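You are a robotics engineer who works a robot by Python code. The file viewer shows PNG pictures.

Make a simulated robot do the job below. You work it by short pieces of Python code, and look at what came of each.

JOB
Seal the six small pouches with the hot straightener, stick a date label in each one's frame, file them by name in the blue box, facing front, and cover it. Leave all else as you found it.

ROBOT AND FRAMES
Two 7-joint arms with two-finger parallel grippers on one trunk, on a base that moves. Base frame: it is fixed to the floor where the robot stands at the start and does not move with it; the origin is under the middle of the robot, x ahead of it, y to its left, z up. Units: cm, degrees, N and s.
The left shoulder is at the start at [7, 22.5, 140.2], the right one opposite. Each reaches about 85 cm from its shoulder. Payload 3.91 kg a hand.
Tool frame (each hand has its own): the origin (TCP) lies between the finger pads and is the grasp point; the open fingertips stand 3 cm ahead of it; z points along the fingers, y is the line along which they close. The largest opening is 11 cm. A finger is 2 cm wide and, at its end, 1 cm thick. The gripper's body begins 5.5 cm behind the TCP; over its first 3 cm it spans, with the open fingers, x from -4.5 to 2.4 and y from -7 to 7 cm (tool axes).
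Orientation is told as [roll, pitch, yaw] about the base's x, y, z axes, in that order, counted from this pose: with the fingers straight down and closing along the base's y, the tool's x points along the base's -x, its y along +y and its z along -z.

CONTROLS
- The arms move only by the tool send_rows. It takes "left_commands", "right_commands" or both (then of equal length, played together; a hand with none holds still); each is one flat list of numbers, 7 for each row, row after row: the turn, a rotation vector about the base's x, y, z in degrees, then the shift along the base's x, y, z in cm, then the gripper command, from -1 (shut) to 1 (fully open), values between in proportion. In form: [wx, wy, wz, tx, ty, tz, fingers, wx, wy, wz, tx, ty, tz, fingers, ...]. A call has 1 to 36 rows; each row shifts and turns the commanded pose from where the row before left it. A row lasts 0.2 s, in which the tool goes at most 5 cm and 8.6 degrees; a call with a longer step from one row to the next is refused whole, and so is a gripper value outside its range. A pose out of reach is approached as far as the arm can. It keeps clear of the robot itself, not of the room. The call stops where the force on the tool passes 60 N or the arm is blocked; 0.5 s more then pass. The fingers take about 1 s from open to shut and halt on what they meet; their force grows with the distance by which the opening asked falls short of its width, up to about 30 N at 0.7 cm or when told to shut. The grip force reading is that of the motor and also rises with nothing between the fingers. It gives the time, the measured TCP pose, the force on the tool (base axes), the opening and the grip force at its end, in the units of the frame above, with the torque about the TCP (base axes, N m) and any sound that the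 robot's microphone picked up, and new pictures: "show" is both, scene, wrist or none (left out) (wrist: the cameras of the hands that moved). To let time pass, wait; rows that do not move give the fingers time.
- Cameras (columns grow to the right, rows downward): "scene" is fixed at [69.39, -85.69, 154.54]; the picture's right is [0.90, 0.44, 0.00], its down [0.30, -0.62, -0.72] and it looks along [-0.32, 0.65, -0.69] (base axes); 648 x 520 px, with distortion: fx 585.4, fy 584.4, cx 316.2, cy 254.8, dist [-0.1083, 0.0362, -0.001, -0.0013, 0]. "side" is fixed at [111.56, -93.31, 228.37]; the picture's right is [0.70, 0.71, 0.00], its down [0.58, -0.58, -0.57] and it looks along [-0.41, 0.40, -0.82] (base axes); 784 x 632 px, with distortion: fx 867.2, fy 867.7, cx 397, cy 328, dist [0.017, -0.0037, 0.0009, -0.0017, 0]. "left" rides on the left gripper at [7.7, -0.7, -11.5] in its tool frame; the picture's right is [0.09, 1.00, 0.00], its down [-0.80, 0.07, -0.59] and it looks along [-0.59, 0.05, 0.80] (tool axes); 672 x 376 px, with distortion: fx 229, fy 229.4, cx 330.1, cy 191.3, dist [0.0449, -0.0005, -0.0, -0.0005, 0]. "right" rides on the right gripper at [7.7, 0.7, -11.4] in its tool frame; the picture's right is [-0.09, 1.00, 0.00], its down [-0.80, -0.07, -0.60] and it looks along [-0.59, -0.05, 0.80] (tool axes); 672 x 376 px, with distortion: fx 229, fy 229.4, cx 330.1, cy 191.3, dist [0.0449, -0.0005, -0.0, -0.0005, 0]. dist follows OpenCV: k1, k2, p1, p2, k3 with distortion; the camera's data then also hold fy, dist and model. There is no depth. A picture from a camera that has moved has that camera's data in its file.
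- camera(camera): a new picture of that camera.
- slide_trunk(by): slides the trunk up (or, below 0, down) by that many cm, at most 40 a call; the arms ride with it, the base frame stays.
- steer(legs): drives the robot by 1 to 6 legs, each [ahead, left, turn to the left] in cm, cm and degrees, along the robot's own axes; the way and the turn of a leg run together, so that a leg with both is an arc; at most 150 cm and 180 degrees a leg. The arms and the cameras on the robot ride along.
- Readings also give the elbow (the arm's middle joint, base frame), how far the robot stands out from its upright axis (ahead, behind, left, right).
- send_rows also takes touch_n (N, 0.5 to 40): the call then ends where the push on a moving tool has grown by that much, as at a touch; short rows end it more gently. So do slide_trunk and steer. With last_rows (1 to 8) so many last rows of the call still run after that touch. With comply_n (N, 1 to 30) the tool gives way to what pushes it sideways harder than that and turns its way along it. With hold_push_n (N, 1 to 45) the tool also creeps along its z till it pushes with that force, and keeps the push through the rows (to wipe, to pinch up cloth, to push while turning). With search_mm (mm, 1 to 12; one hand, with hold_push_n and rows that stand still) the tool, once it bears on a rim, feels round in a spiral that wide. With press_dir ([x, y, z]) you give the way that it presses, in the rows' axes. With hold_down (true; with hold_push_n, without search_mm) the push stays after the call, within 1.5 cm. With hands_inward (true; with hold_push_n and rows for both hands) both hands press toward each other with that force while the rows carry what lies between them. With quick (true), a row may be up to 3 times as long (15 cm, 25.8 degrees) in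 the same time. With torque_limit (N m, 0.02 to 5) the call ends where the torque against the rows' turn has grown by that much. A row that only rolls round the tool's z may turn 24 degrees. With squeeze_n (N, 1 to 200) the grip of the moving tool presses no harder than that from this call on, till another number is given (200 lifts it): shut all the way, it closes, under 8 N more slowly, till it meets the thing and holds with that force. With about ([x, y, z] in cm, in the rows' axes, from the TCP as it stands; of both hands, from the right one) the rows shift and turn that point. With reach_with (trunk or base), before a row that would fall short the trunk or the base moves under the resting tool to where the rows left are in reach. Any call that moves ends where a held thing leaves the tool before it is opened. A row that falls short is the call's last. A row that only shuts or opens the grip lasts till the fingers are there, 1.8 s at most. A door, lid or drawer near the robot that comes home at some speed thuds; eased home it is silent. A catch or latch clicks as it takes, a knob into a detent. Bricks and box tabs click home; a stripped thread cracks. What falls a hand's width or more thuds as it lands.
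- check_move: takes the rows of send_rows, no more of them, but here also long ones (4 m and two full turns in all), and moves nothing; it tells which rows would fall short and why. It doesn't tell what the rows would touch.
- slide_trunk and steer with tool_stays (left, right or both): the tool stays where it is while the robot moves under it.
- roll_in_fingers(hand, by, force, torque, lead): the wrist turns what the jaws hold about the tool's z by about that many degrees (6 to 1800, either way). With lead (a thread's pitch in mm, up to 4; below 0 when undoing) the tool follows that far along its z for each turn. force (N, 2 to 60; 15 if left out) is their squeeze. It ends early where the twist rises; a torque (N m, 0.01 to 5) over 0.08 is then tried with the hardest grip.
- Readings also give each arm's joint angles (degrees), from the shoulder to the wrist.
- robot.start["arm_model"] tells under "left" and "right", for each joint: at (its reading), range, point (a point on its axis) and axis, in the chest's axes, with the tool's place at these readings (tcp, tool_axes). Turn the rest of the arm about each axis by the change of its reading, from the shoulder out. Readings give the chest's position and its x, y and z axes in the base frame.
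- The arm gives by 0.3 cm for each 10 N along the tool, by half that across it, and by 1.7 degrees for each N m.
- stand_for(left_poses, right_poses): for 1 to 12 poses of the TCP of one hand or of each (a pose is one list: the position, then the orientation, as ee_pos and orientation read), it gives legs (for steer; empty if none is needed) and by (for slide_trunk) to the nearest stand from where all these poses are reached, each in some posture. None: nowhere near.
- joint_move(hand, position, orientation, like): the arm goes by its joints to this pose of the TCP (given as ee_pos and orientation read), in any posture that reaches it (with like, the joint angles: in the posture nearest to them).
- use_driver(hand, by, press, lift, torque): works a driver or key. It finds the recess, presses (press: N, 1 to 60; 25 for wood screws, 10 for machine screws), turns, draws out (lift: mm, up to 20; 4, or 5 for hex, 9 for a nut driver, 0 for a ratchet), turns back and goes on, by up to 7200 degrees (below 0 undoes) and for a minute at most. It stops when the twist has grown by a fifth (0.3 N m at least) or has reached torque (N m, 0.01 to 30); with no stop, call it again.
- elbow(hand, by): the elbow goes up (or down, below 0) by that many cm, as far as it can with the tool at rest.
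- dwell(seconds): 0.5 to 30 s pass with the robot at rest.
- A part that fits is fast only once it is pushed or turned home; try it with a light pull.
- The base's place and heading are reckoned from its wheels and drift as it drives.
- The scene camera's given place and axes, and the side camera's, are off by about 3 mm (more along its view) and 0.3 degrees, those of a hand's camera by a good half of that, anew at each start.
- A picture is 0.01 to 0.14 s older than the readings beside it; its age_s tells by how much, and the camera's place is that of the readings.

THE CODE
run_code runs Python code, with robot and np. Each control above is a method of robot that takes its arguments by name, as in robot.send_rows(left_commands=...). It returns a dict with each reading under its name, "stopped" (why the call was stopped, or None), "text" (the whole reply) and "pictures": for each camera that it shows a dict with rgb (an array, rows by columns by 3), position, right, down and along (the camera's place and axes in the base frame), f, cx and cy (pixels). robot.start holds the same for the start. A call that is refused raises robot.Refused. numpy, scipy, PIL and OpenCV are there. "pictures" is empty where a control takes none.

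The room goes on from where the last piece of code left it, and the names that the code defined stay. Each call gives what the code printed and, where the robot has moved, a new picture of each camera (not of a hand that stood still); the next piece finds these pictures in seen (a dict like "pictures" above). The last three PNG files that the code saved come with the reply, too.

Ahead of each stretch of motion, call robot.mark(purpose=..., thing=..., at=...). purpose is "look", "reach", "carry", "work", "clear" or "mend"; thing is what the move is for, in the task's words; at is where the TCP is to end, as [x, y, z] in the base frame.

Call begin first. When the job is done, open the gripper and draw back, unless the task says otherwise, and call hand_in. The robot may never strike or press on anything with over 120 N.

Request:
begin()

```text
The code runs in /workdir/runs/start0.
time: 0.0
left_ee_pos: [44.24, -1.72, 105.88]
left_orientation: [0.1, 0.0, 0.0]
left_ft_force: [0.2, 0.7, 0.4]
left_moment: [0.04, 0.0, -0.02]
left_grip_width: 11.01
left_gripper_force: 0.1
left_joint angles: [15.2, -7.0, -34.5, 98.0, 7.1, -114.5, 28.5]
left_elbow: [16.3, 17.74, 111.86]
right_ee_pos: [35.87, -41.39, 109.9]
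right_orientation: [0.2, 0.1, -0.1]
right_ft_force: [0.3, -0.1, 0.4]
right_moment: [-0.04, 0.0, -0.01]
right_grip_width: 10.99
right_gripper_force: 0.0
right_joint angles: [-17.3, 117.2, -8.0, 119.5, -54.3, 10.1, 125.1]
right_elbow: [12.88, -49.37, 152.46]
trunk travel left (down, up): [-89.7, 4.3]
robot x, y, heading: [-0.24, -0.1, 0.0]
stands out: [49.4, 26.5, 28.3, 57.4]
chest position: [0.45, -0.25, 140.22]
chest axes: [[1.0, 0.0, -0.0031], [0.0, 1.0, 0.0021], [0.0031, -0.0021, 1.0]]
at 0 s; pictures: scene, right, left, side
```

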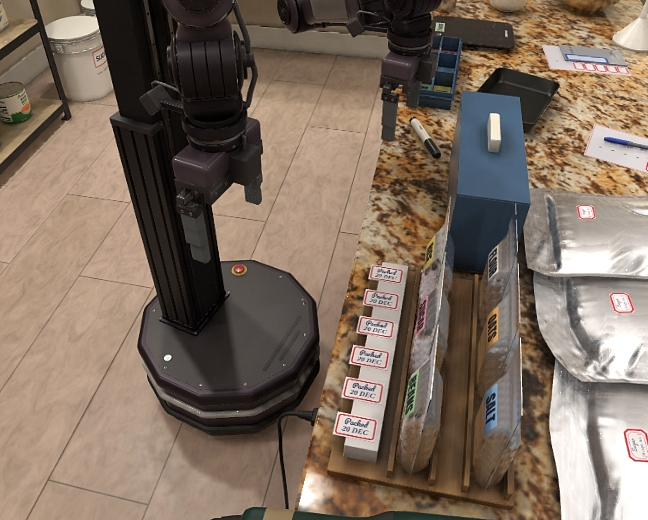

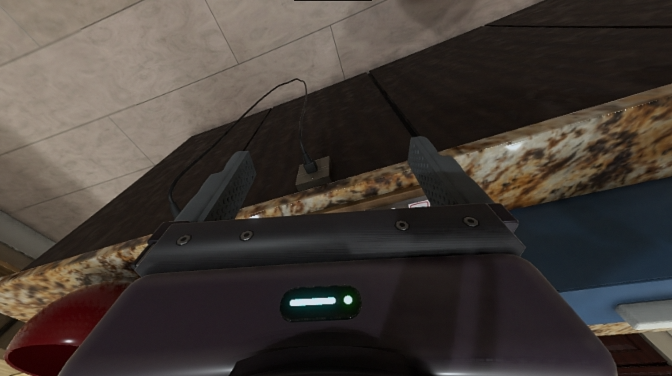

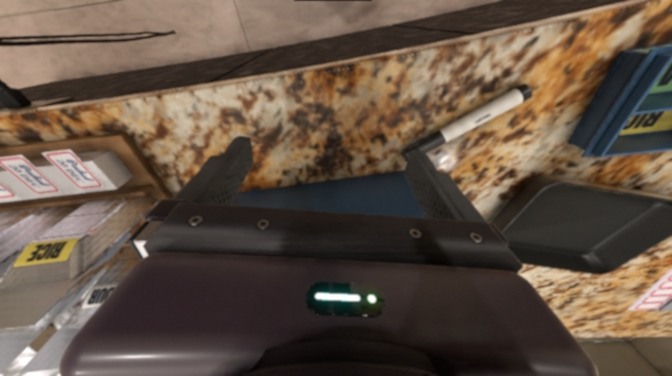

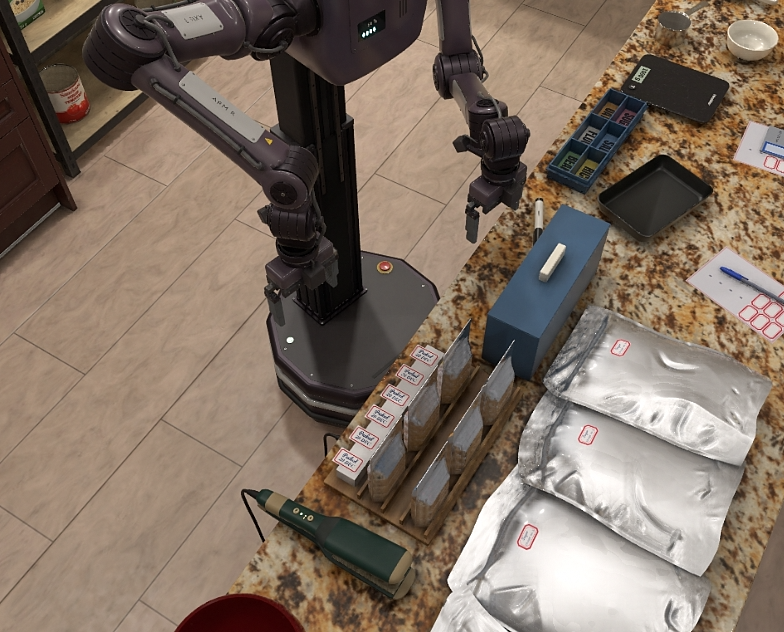

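```python
import cv2, os
from PIL import Image
print(os.getcwd())
S=robot.start
print(S.keys())
for k,v in S['pictures'].items():
    print(k,{a:(b if a!='rgb' else b.shape) for a,b in v.items()})
print(S['arm_model'])
def crop(p,box,scale,name):
    im=Image.fromarray(p['rgb']).crop(box)
    im=im.resize((int(im.width*scale),int(im.height*scale)),Image.LANCZOS)
    im.save(name)
P0=S['pictures']
crop(P0['scene'],(310,180,570,520),4,'a.png')
crop(P0['side'],(220,300,560,632),4,'b.png')
crop(P0['side'],(470,40,784,400),4,'c.png')
```

```text
/workdir/runs/start0
dict_keys(['stopped', 'text', 'time', 'left_ee_pos', 'left_orientation', 'left_ft_force', 'left_moment', 'left_grip_width', 'left_gripper_force', 'left_joint angles', 'left_elbow', 'right_ee_pos', 'right_orientation', 'right_ft_force', 'right_moment', 'right_grip_width', 'right_gripper_force', 'right_joint angles', 'right_elbow', 'trunk travel left (down, up)', 'robot x, y, heading', 'stands out', 'chest position', 'chest axes', 'pictures', 'arm_model'])
scene {'position': array([ 69.39, -85.69, 154.54]), 'right': array([0.8991, 0.4378, 0.    ]), 'down': array([ 0.304 , -0.6243, -0.7196]), 'along': array([-0.315 ,  0.647 , -0.6944]), 'f': 585.4, 'cx': 316.2, 'cy': 254.8, 'fy': 584.4, 'dist': array([-0.1083,  0.0362, -0.001 , -0.0013,  0.    ]), 'model': 'radial', 'age_s': 0.042, 'rgb': (520, 648, 3)}
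right {'position': array([ 28.13, -40.76, 121.43]), 'right': array([0.0889, 0.9961, 0.0026]), 'down': array([ 0.8005, -0.0729,  0.5949]), 'along': array([ 0.5927, -0.0508, -0.8038]), 'f': 229.0, 'cx': 330.1, 'cy': 191.3, 'fy': 229.4, 'dist': array([ 0.0449, -0.0005, -0.    , -0.0005,  0.    ]), 'model': 'radial', 'age_s': 0.026, 'rgb': (376, 672, 3)}
left {'position': array([ 36.61,  -2.28, 117.37]), 'right': array([-0.0893,  0.996 ,  0.0013]), 'down': array([0.801 , 0.071 , 0.5945]), 'along': array([ 0.592 ,  0.0542, -0.8041]), 'f': 229.0, 'cx': 330.1, 'cy': 191.3, 'fy': 229.4, 'dist': array([ 0.0449, -0.0005, -0.    , -0.0005,  0.    ]), 'model': 'radial', 'age_s': 0.054, 'rgb': (376, 672, 3)}
side {'position': array([111.56, -93.31, 228.37]), 'right': array([0.7031, 0.7111, 0.    ]), 'down': array([ 0.5826, -0.576 , -0.5733]), 'along': array([-0.4077,  0.4031, -0.8193]), 'f': 867.2, 'cx': 397.0, 'cy': 328.0, 'fy': 867.7, 'dist': array([ 0.017 , -0.0037,  0.0009, -0.0017,  0.    ]), 'model': 'radial', 'age_s': 0.029, 'rgb': (632, 784, 3)}
{'left': {'at': [15.2, -6.99, -34.5, 98.04, 7.1, -114.51, 28.54], 'range': [[-66.0, 170.0], [-23.0, 147.0], [-147.0, 147.0], [2.0, 144.0], [-84.0, 84.0], [-115.0, 115.0], [-172.0, 172.0]], 'point': [[6.57, 15.8, 0.01], [6.57, 22.8, -0.01], [8.94, 21.68, -8.62], [16.02, 17.96, -28.14], [37.62, 2.21, -18.06], [43.59, -1.04, -14.91], [43.62, -1.06, -20.41]], 'axis': [[0.0, -1.0, 0.0021], [0.9642, 0.0006, 0.2652], [-0.2632, 0.1238, 0.9568], [-0.5727, -0.8181, -0.0517], [-0.3693, 0.2011, 0.9073], [-0.4778, -0.8784, 0.0002], [-0.0053, 0.0032, 1.0]], 'slides': [False, False, False, False, False, False, False], 'tcp': [43.7, -1.1, -33.91], 'tool_axes': [[-1.0, 0.0, -0.0053], [0.0001, 1.0, -0.0032], [0.0053, -0.0032, -1.0]]}, 'right': {'at': [-17.26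, 117.16, -7.99, 119.51, -54.31, 10.05, 125.12], 'range': [[-66.0, 170.0], [-23.0, 147.0], [-147.0, 147.0], [2.0, 144.0], [-84.0, 84.0], [-115.0, 115.0], [-172.0, 172.0]], 'point': [[6.57, -15.2, 0.07], [6.57, -22.2, 0.09], [7.78, -30.2, 4.03], [12.41, -48.99, 12.42], [34.24, -39.72, -3.52], [35.03, -40.82, -10.9], [35.06, -40.83, -16.4]], 'axis': [[0.0, -1.0, 0.0021], [-0.9559, 0.0006, 0.2938], [0.1341, -0.8888, 0.4382], [0.3917, 0.4538, 0.8004], [0.5651, -0.8052, 0.1799], [0.8182, 0.5749, 0.0026], [0.0052, -0.003, -1.0]], 'slides': [False, False, False, False, False, False, False], 'tcp': [35.13, -40.87, -29.9], 'tool_axes': [[-1.0, 0.0005, -0.0052], [0.0005, 1.0, -0.003], [0.0052, -0.003, -1.0]]}}
at 0 s; pictures: a.png, b.png, c.png
```

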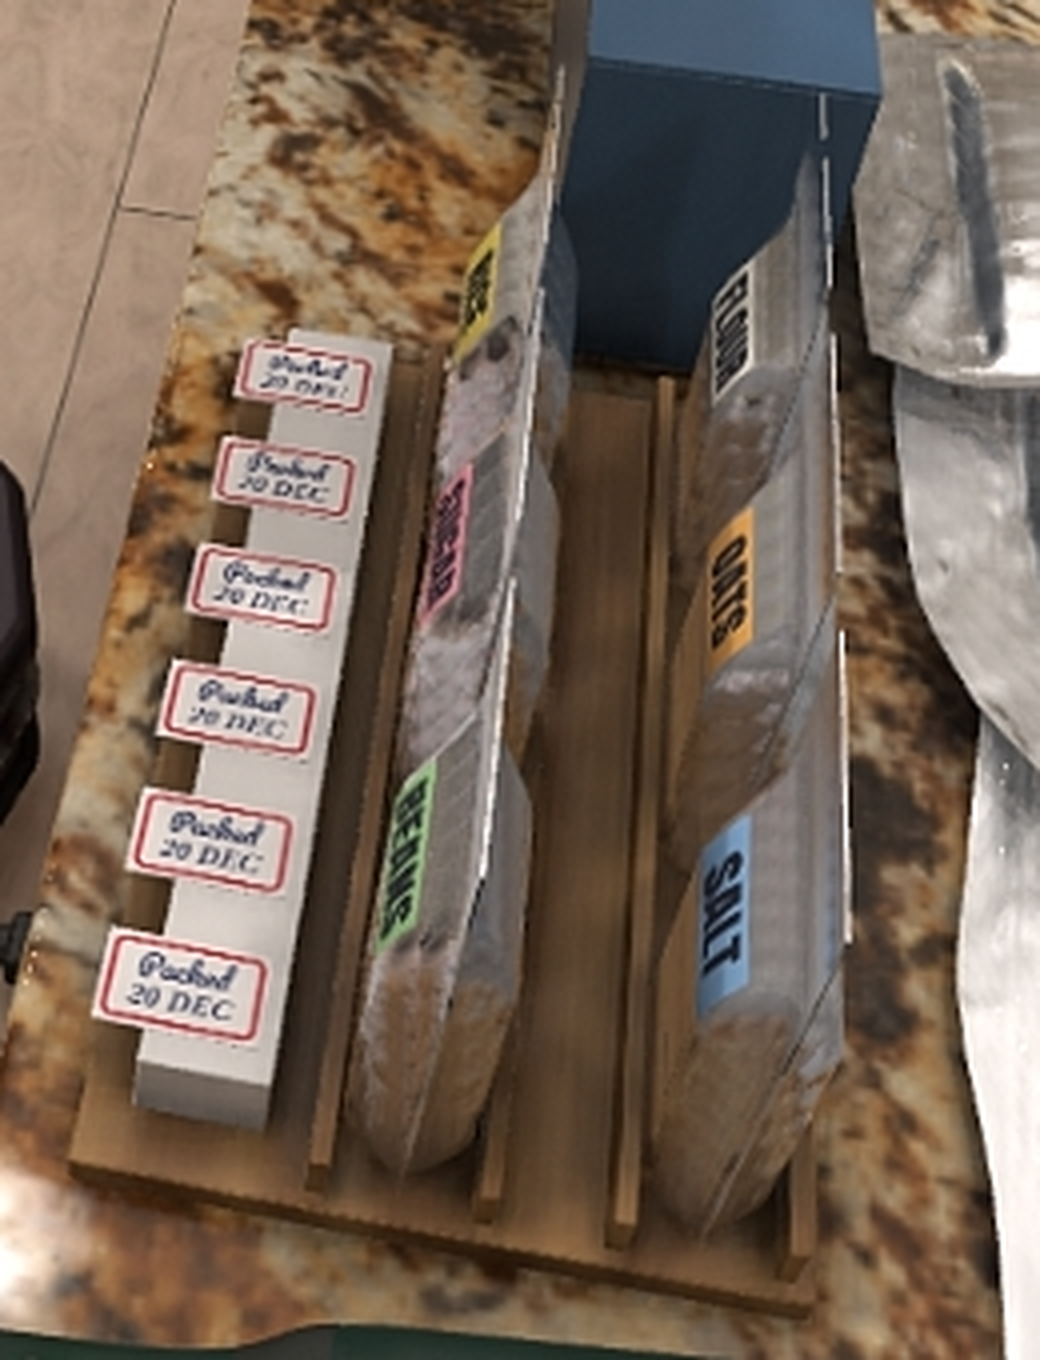

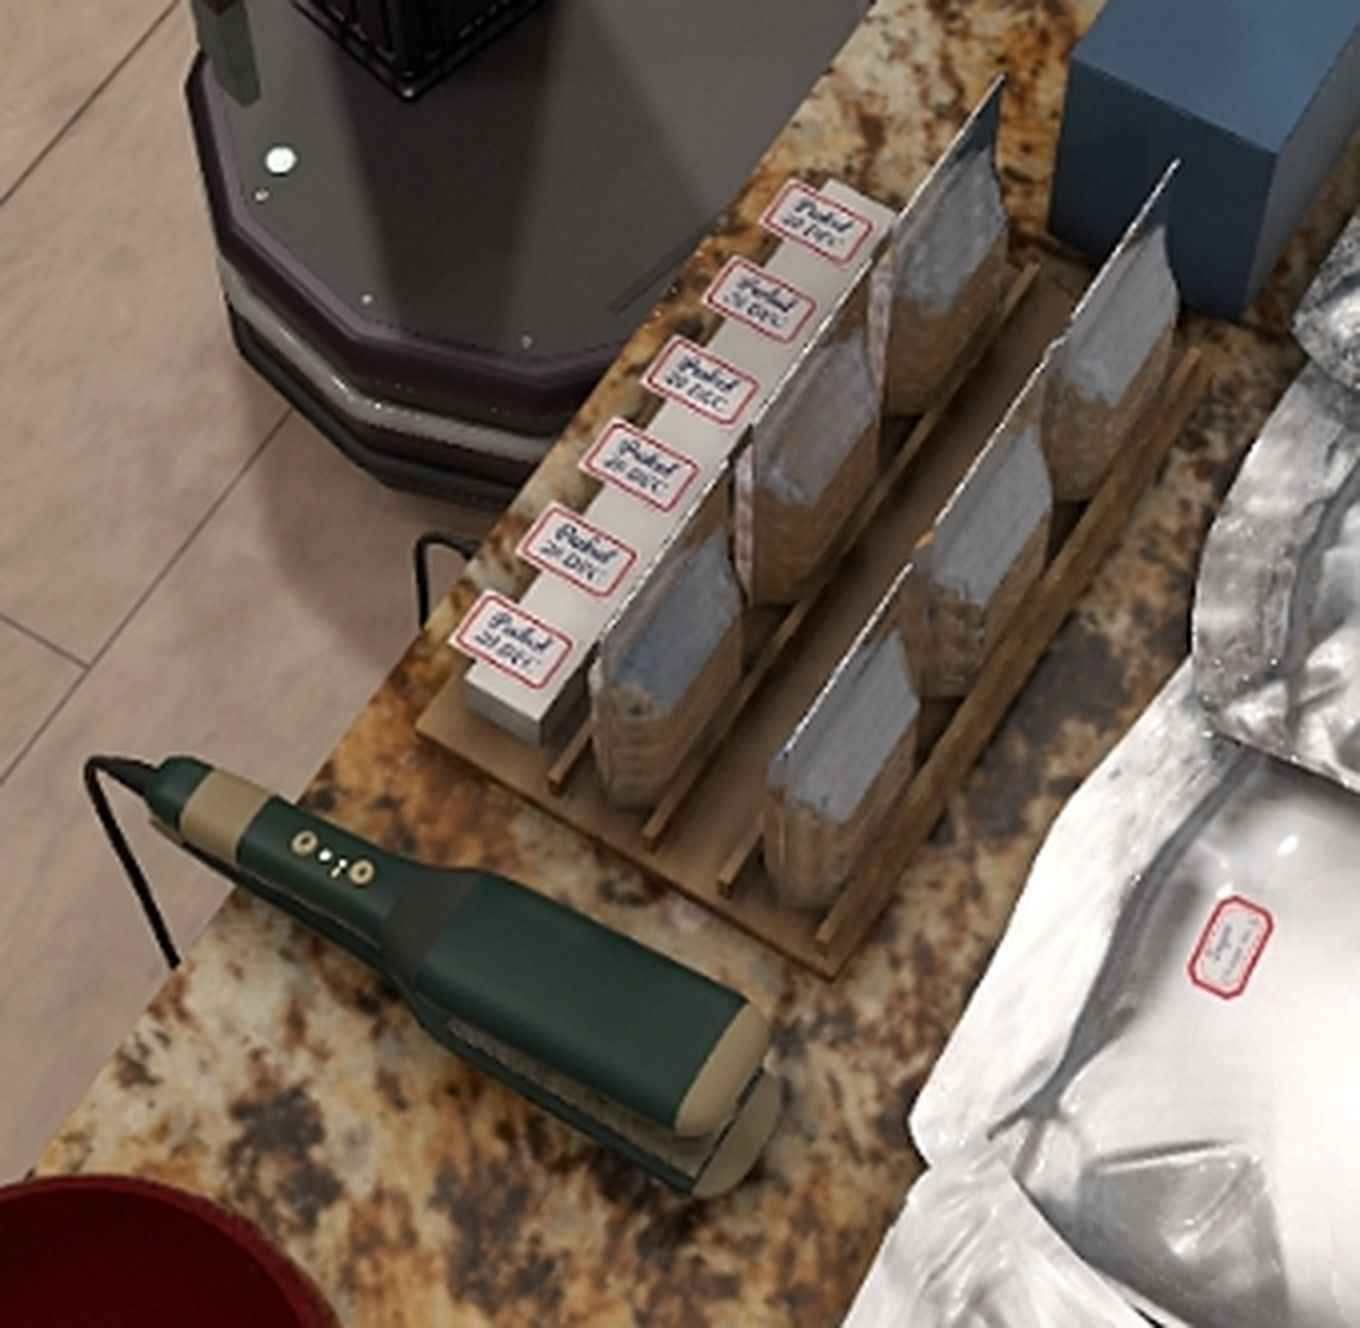

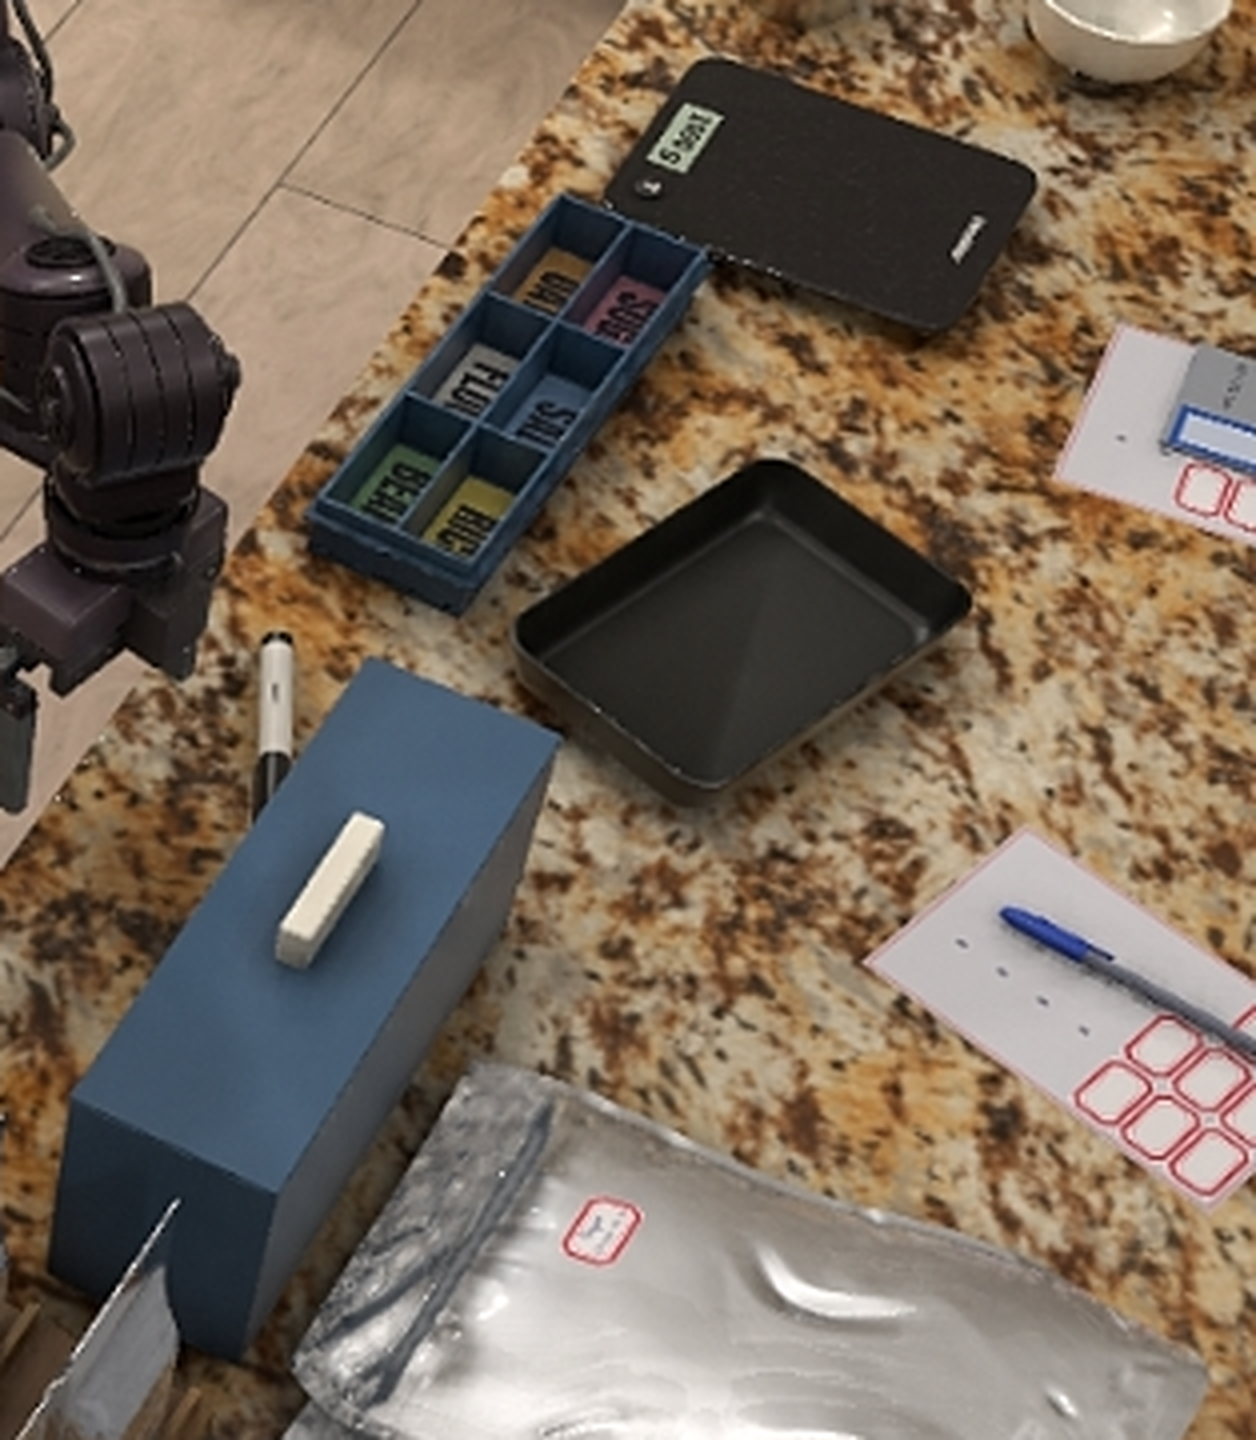

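```python
from scipy.spatial.transform import Rotation as Rot
from scipy.optimize import least_squares
from PIL import ImageDraw
np.set_printoptions(precision=2,suppress=True,linewidth=150)
def K(p): return np.array([[p['f'],0,p['cx']],[0,p['fy'],p['cy']],[0,0,1.]])
def RM(p): return np.array([p['right'],p['down'],p['along']])
def ray(p,uv):
    x=cv2.undistortPointsIter(np.array([[uv]],float),K(p),np.array(p['dist'],float),None,None,(3,100,1e-10))[0,0]
    d=RM(p).T@np.array([x[0],x[1],1]); return d/np.linalg.norm(d)
def proj(p,X):
    X=np.atleast_2d(np.array(X,float))
    c=(X-p['position'])@RM(p).T
    uv,_=cv2.projectPoints(c,np.zeros(3),np.zeros(3),K(p),np.array(p['dist'],float))
    return uv[:,0]
def onplane(p,uv,val,ax=2):
    d=ray(p,uv); o=np.array(p['position']); return o+d*(val-o[ax])/d[ax]
def tri(*obs):
    A=np.zeros((3,3));b=np.zeros(3)
    for p,uv in obs:
        d=ray(p,uv);M=np.eye(3)-np.outer(d,d);A+=M;b+=M@p['position']
    X=np.linalg.solve(A,b)
    return X,[float(np.round(np.linalg.norm(proj(p,X)[0]-uv),2)) for p,uv in obs]
def avg(cam,n=6):
    ps=[robot.camera(camera=cam)['pictures'][cam] for i in range(n)]
    p=dict(ps[-1]); p['rgb']=np.mean([q['rgb'].astype(float) for q in ps],0).round().astype(np.uint8); return p
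def view(p,box,scale,name,pts=None,step=10,gamma=1.0,lines=None):
    x0,y0,x1,y1=box
    a=p['rgb']
    if gamma!=1: a=(255*(a/255.)**gamma).astype(np.uint8)
    im=Image.fromarray(a).crop(box).resize((int((x1-x0)*scale),int((y1-y0)*scale)),Image.BICUBIC)
    d=ImageDraw.Draw(im)
    f=lambda u,v:((u-x0+.5)*scale,(v-y0+.5)*scale)
    for u in range((x0//step+1)*step,x1,step):
        X=f(u,0)[0]; d.line([(X,0),(X,8)],fill=(255,255,0)); d.text((X-8,9),str(u),fill=(255,255,0))
    for v in range((y0//step+1)*step,y1,step):
        Y=f(0,v)[1]; d.line([(0,Y),(8,Y)],fill=(255,255,0)); d.text((10,Y-5),str(v),fill=(255,255,0))
    if pts is not None:
        for u,v in proj(p,pts):
            X,Y=f(u,v); d.ellipse([X-3,Y-3,X+3,Y+3],outline=(0,255,0))
    if lines is not None:
        for L in lines:
            L=np.array(L,float); LL=np.concatenate([np.linspace(L[i],L[i+1],6) for i in range(len(L)-1)])
            d.line([f(u,v) for u,v in proj(p,LL)],fill=(0,255,0))
    im.save(name)
r=robot.camera(camera='side'); print(r['text'])
SC=avg('scene');SD=avg('side');L0=avg('left');R0=avg('right')
view(SC,(320,330,540,520),6,'a.png')
view(SD,(310,410,470,560),8,'b.png')
view(L0,(0,100,200,376),5,'c.png')
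print(robot.camera(camera='side')['text'])
```

```text
taken
taken
at 0 s; pictures: a.png, b.png, c.png
```

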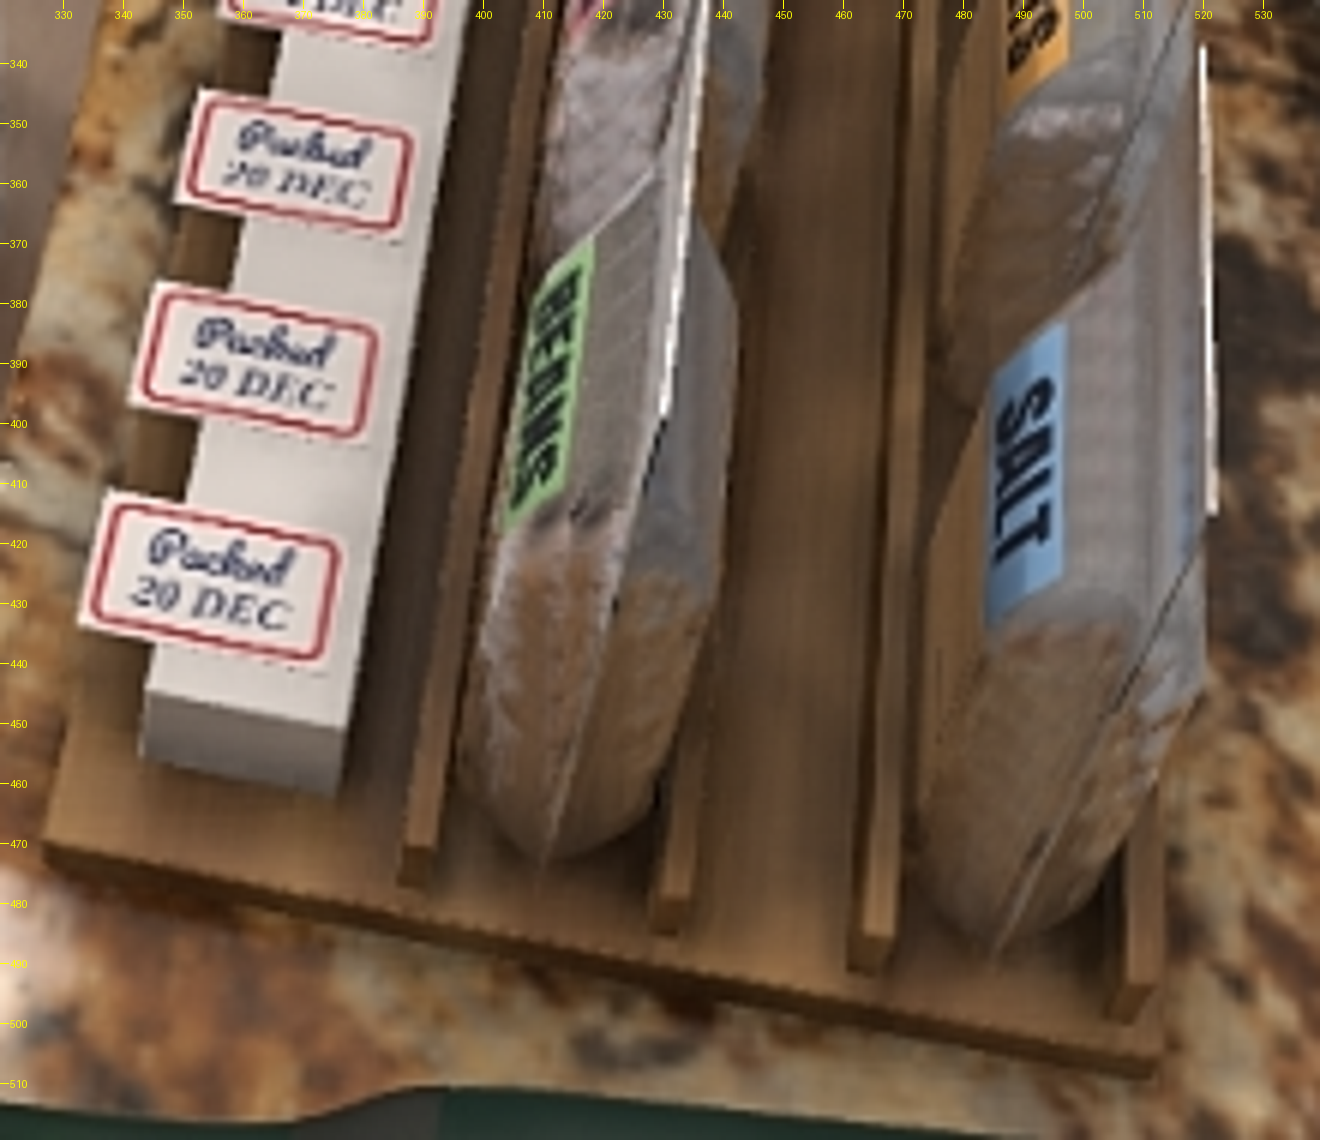

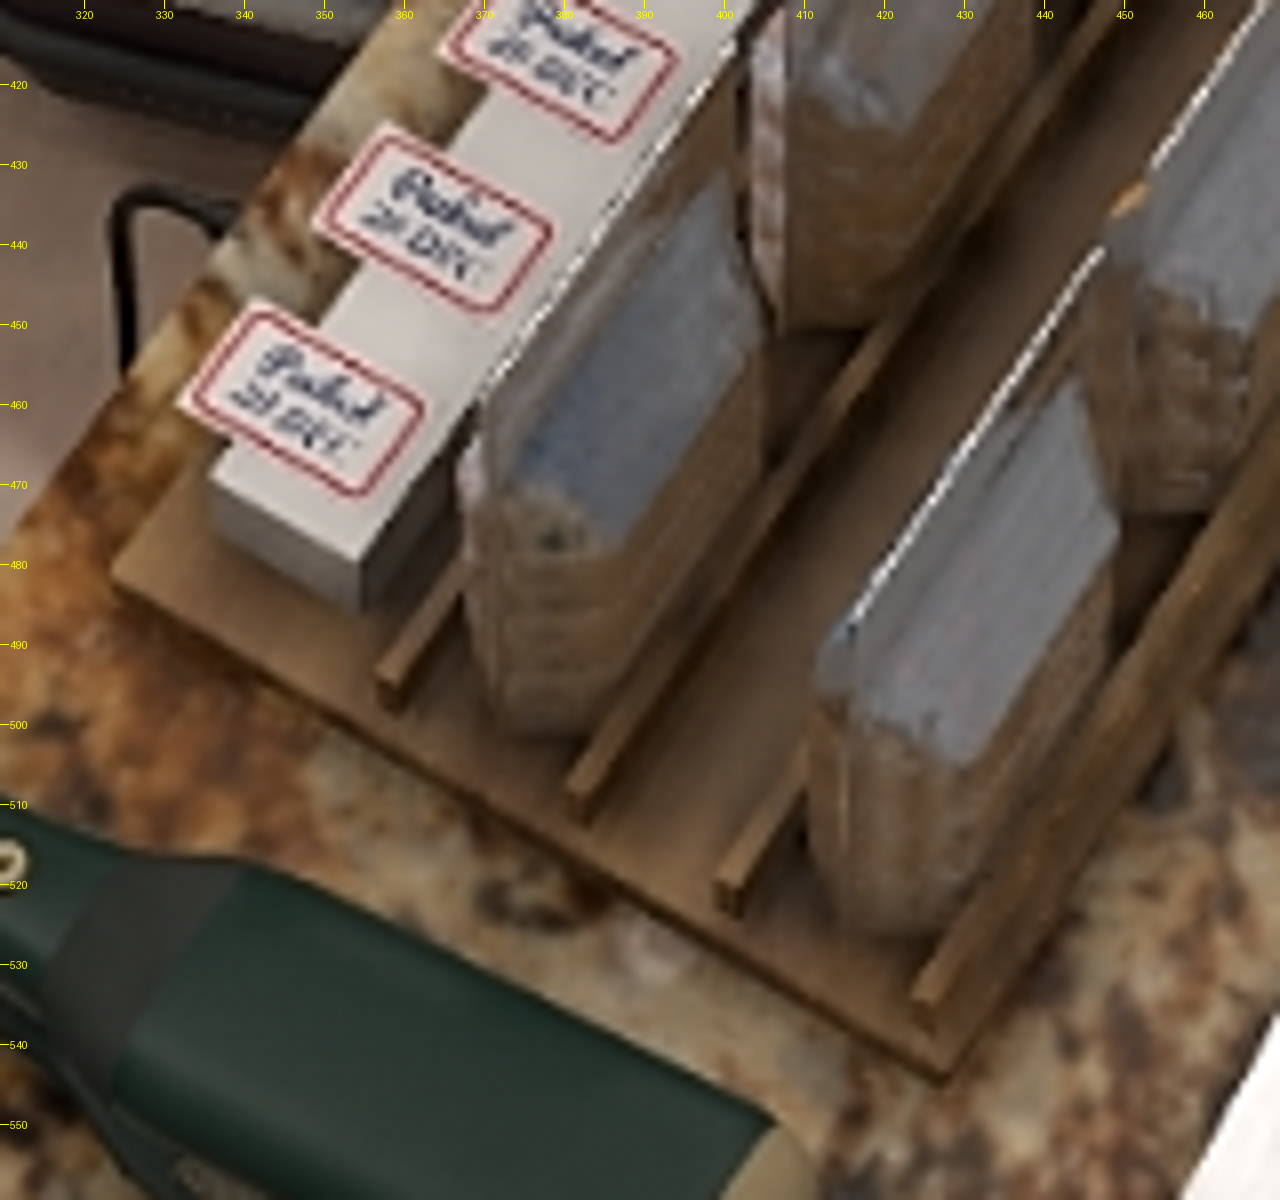

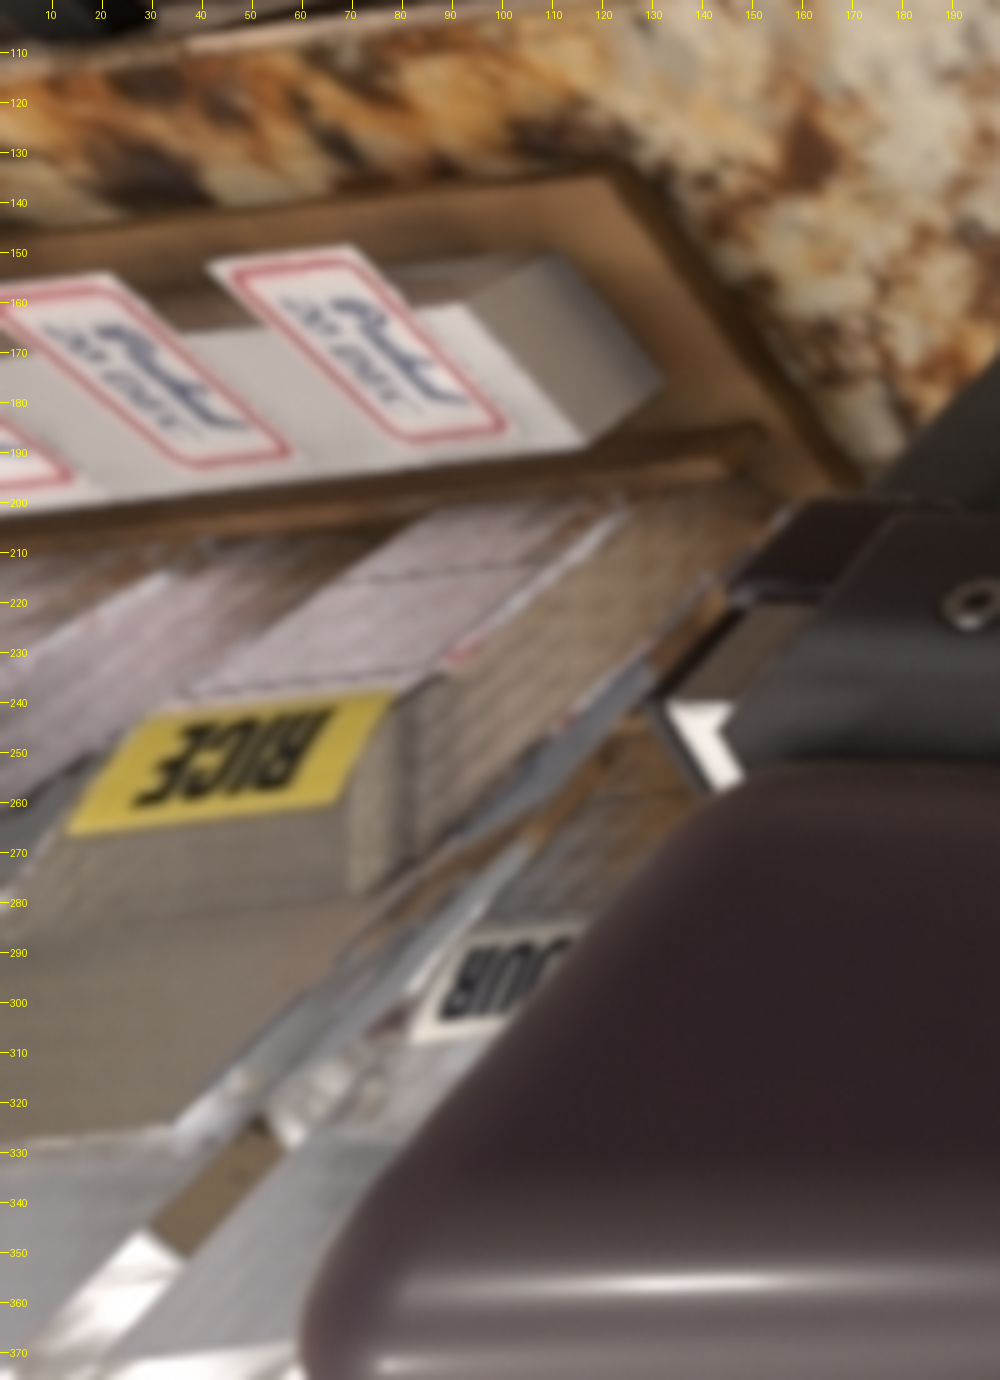

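```python
pts={'lab1 nl':((332.5,433.7),(331.5,459.75)),'lab1 fl':((336.8,411),(341.25,446.6)),'ledge nl':((343.8,444.2),(335.75,469.1)),'ledge nr':((377.3,450.7),(354.25,479.5)),'ledge nrb':((375.3,462.3),(354.25,486.4)),'board l':((326.7,470),(323.4,481.6)),'board r':((512.8,506.2),(427,543.25)),'beans top':((430.3,398.7),(369.5,458.9)),'salt top':((521.5,415.3),(416.1,487.25))}
for k,(a,b) in pts.items(): print(k,tri((SC,a),(SD,b)))
view(SD,(235,470,430,615),7,'a.png',gamma=0.7)
view(SC,(400,20,560,240),6,'b.png',gamma=0.8)
view(SD,(470,80,660,390),4.5,'c.png',gamma=0.8)
```

```text
lab1 nl (array([ 56.16, -54.34,  93.16]), [1.66, 1.1])
lab1 fl (array([ 55.36, -51.33,  92.96]), [1.04, 0.7])
ledge nl (array([ 57.9 , -54.95,  93.03]), [1.41, 0.92])
ledge nr (array([ 61.68, -54.16,  93.35]), [1.89, 1.23])
ledge nrb (array([ 61.71, -54.33,  90.87]), [2.03, 1.34])
board l (array([ 56.82, -57.15,  89.67]), [1.69, 1.1])
board r (array([ 77.58, -52.85,  91.14]), [2.51, 1.62])
beans top (array([ 65.89, -54.1 , 107.04]), [2.14, 1.28])
salt top (array([ 74.24, -52.36, 107.18]), [1.46, 0.86])
at 0 s; pictures: a.png, b.png, c.png
```

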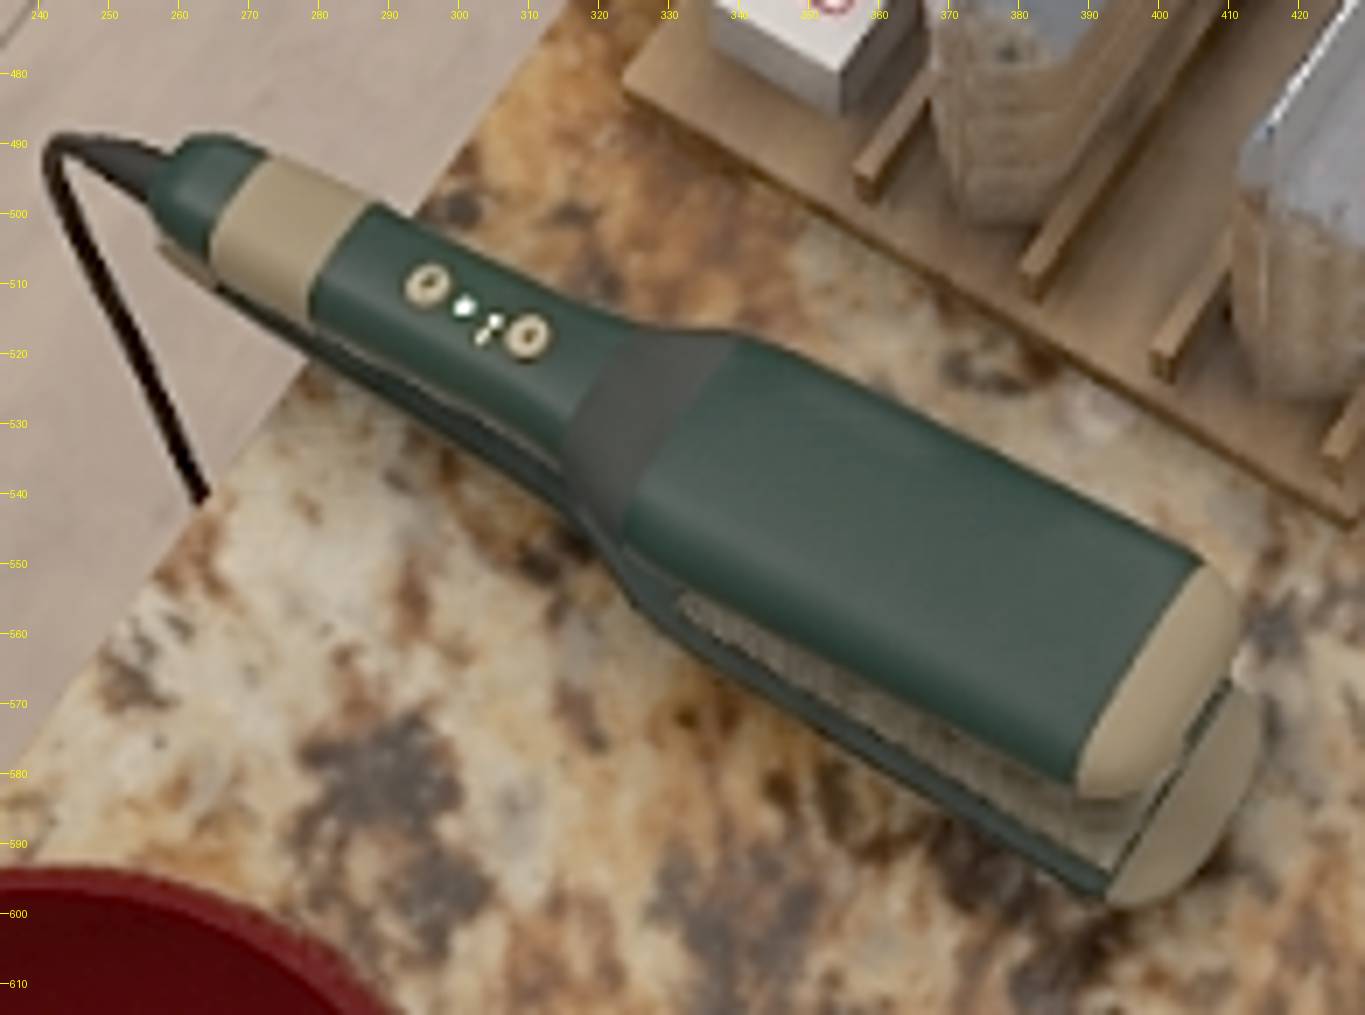

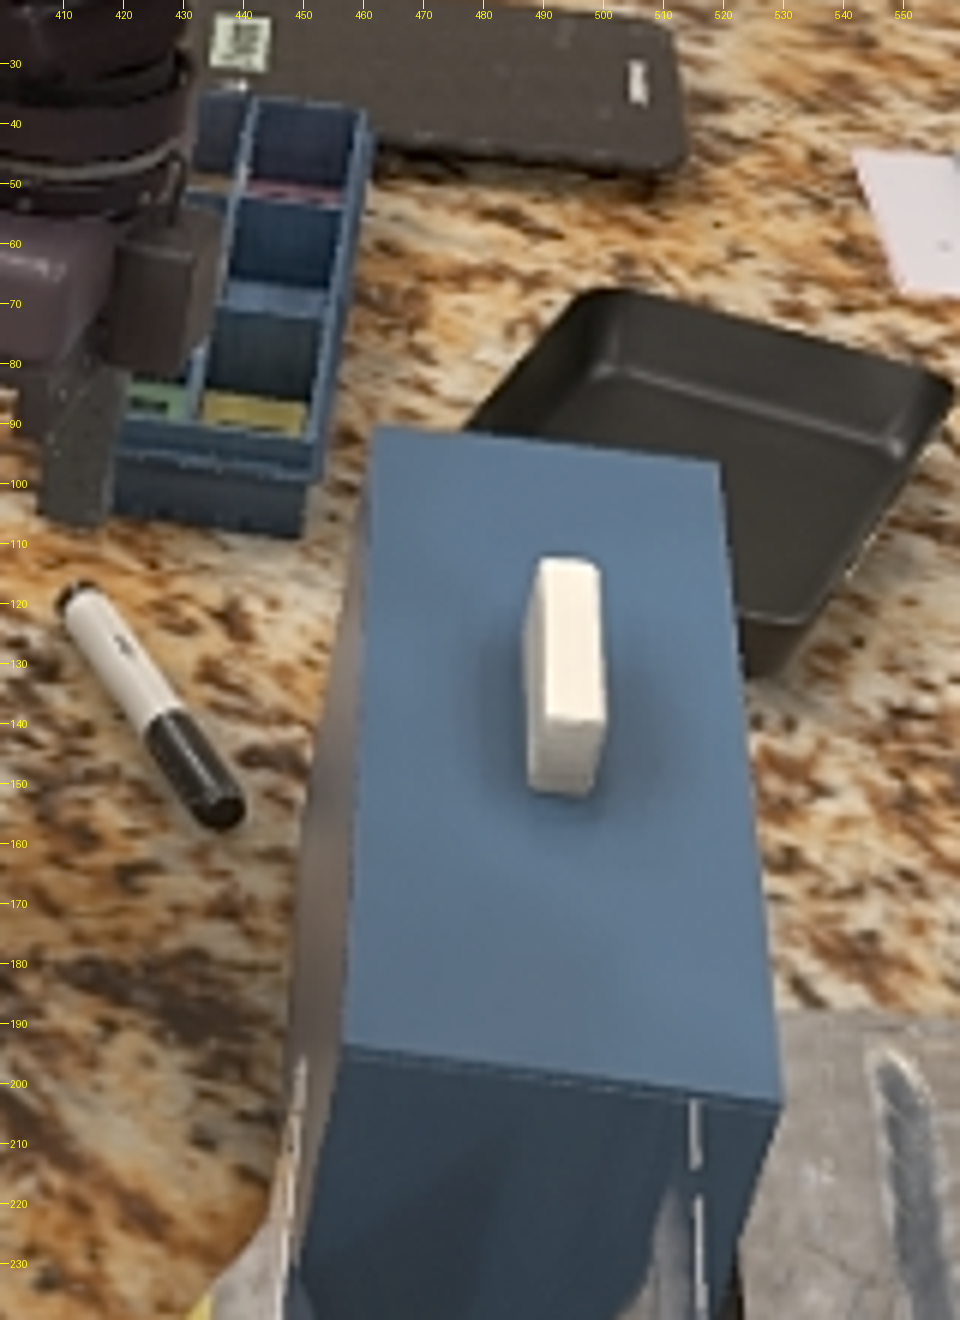

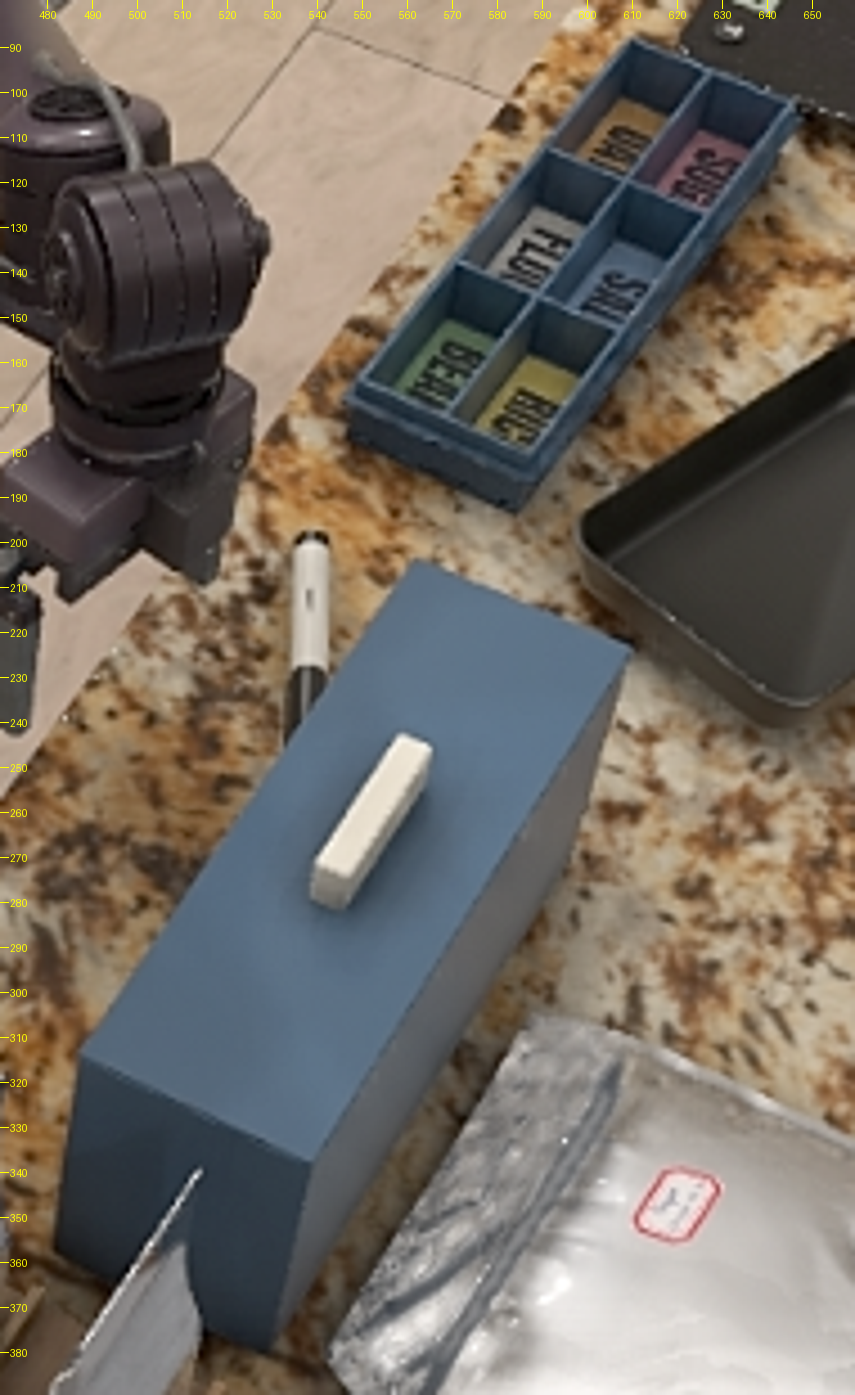

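```python
pts2={'cov fl':((461.5,90.3),(561.9,203.5)),'cov fr':((519.3,96.8),(609.9,223.9)),'cov nl':((456.7,193.3),(487.3,313.5)),'cov nr':((530,203.2),(539.3,337.5))}
for k,(a,b) in pts2.items(): print(k,tri((SC,a),(SD,b)))
def ortho(p,o,eu,ev,w,h,res):
    # image columns along eu, rows along ev, from origin o; res px per cm
    U,V=np.meshgrid((np.arange(int(w*res))+.5)/res,(np.arange(int(h*res))+.5)/res)
    X=np.array(o,float)+U[...,None]*np.array(eu,float)+V[...,None]*np.array(ev,float)
    c=(X-p['position'])@RM(p).T
    x=c[...,0]/c[...,2];y=c[...,1]/c[...,2];r2=x*x+y*y;k1,k2,p1,p2,k3=p['dist']
    g=1+k1*r2+k2*r2**2
    xd=x*g+2*p1*x*y+p2*(r2+2*x*x);yd=y*g+p1*(r2+2*y*y)+2*p2*x*y
    u=(p['f']*xd+p['cx']).astype(np.float32);v=(p['fy']*yd+p['cy']).astype(np.float32)
    bad=(c[...,2]<=0.1)|(r2>6); u[bad]=-100
    return cv2.remap(p['rgb'],u,v,cv2.INTER_CUBIC)
ims=[ortho(p,(110,70,89.5),(0,-1,0),(-1,0,0),160,90,8) for p in (SD,SC,L0)]
for n,i in zip('abc',ims): Image.fromarray(i).save(n+'.png')
```

```text
cov fl (array([ 51.12,  11.75, 103.66]), [0.26, 0.27])
cov fr (array([ 61.12,  13.86, 103.95]), [0.59, 0.59])
cov nl (array([ 58.71, -18.5 , 103.88]), [0.42, 0.35])
cov nr (array([ 68.6 , -15.99, 103.92]), [1.02, 0.84])
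at 0 s; pictures: a.png, b.png, c.png
```

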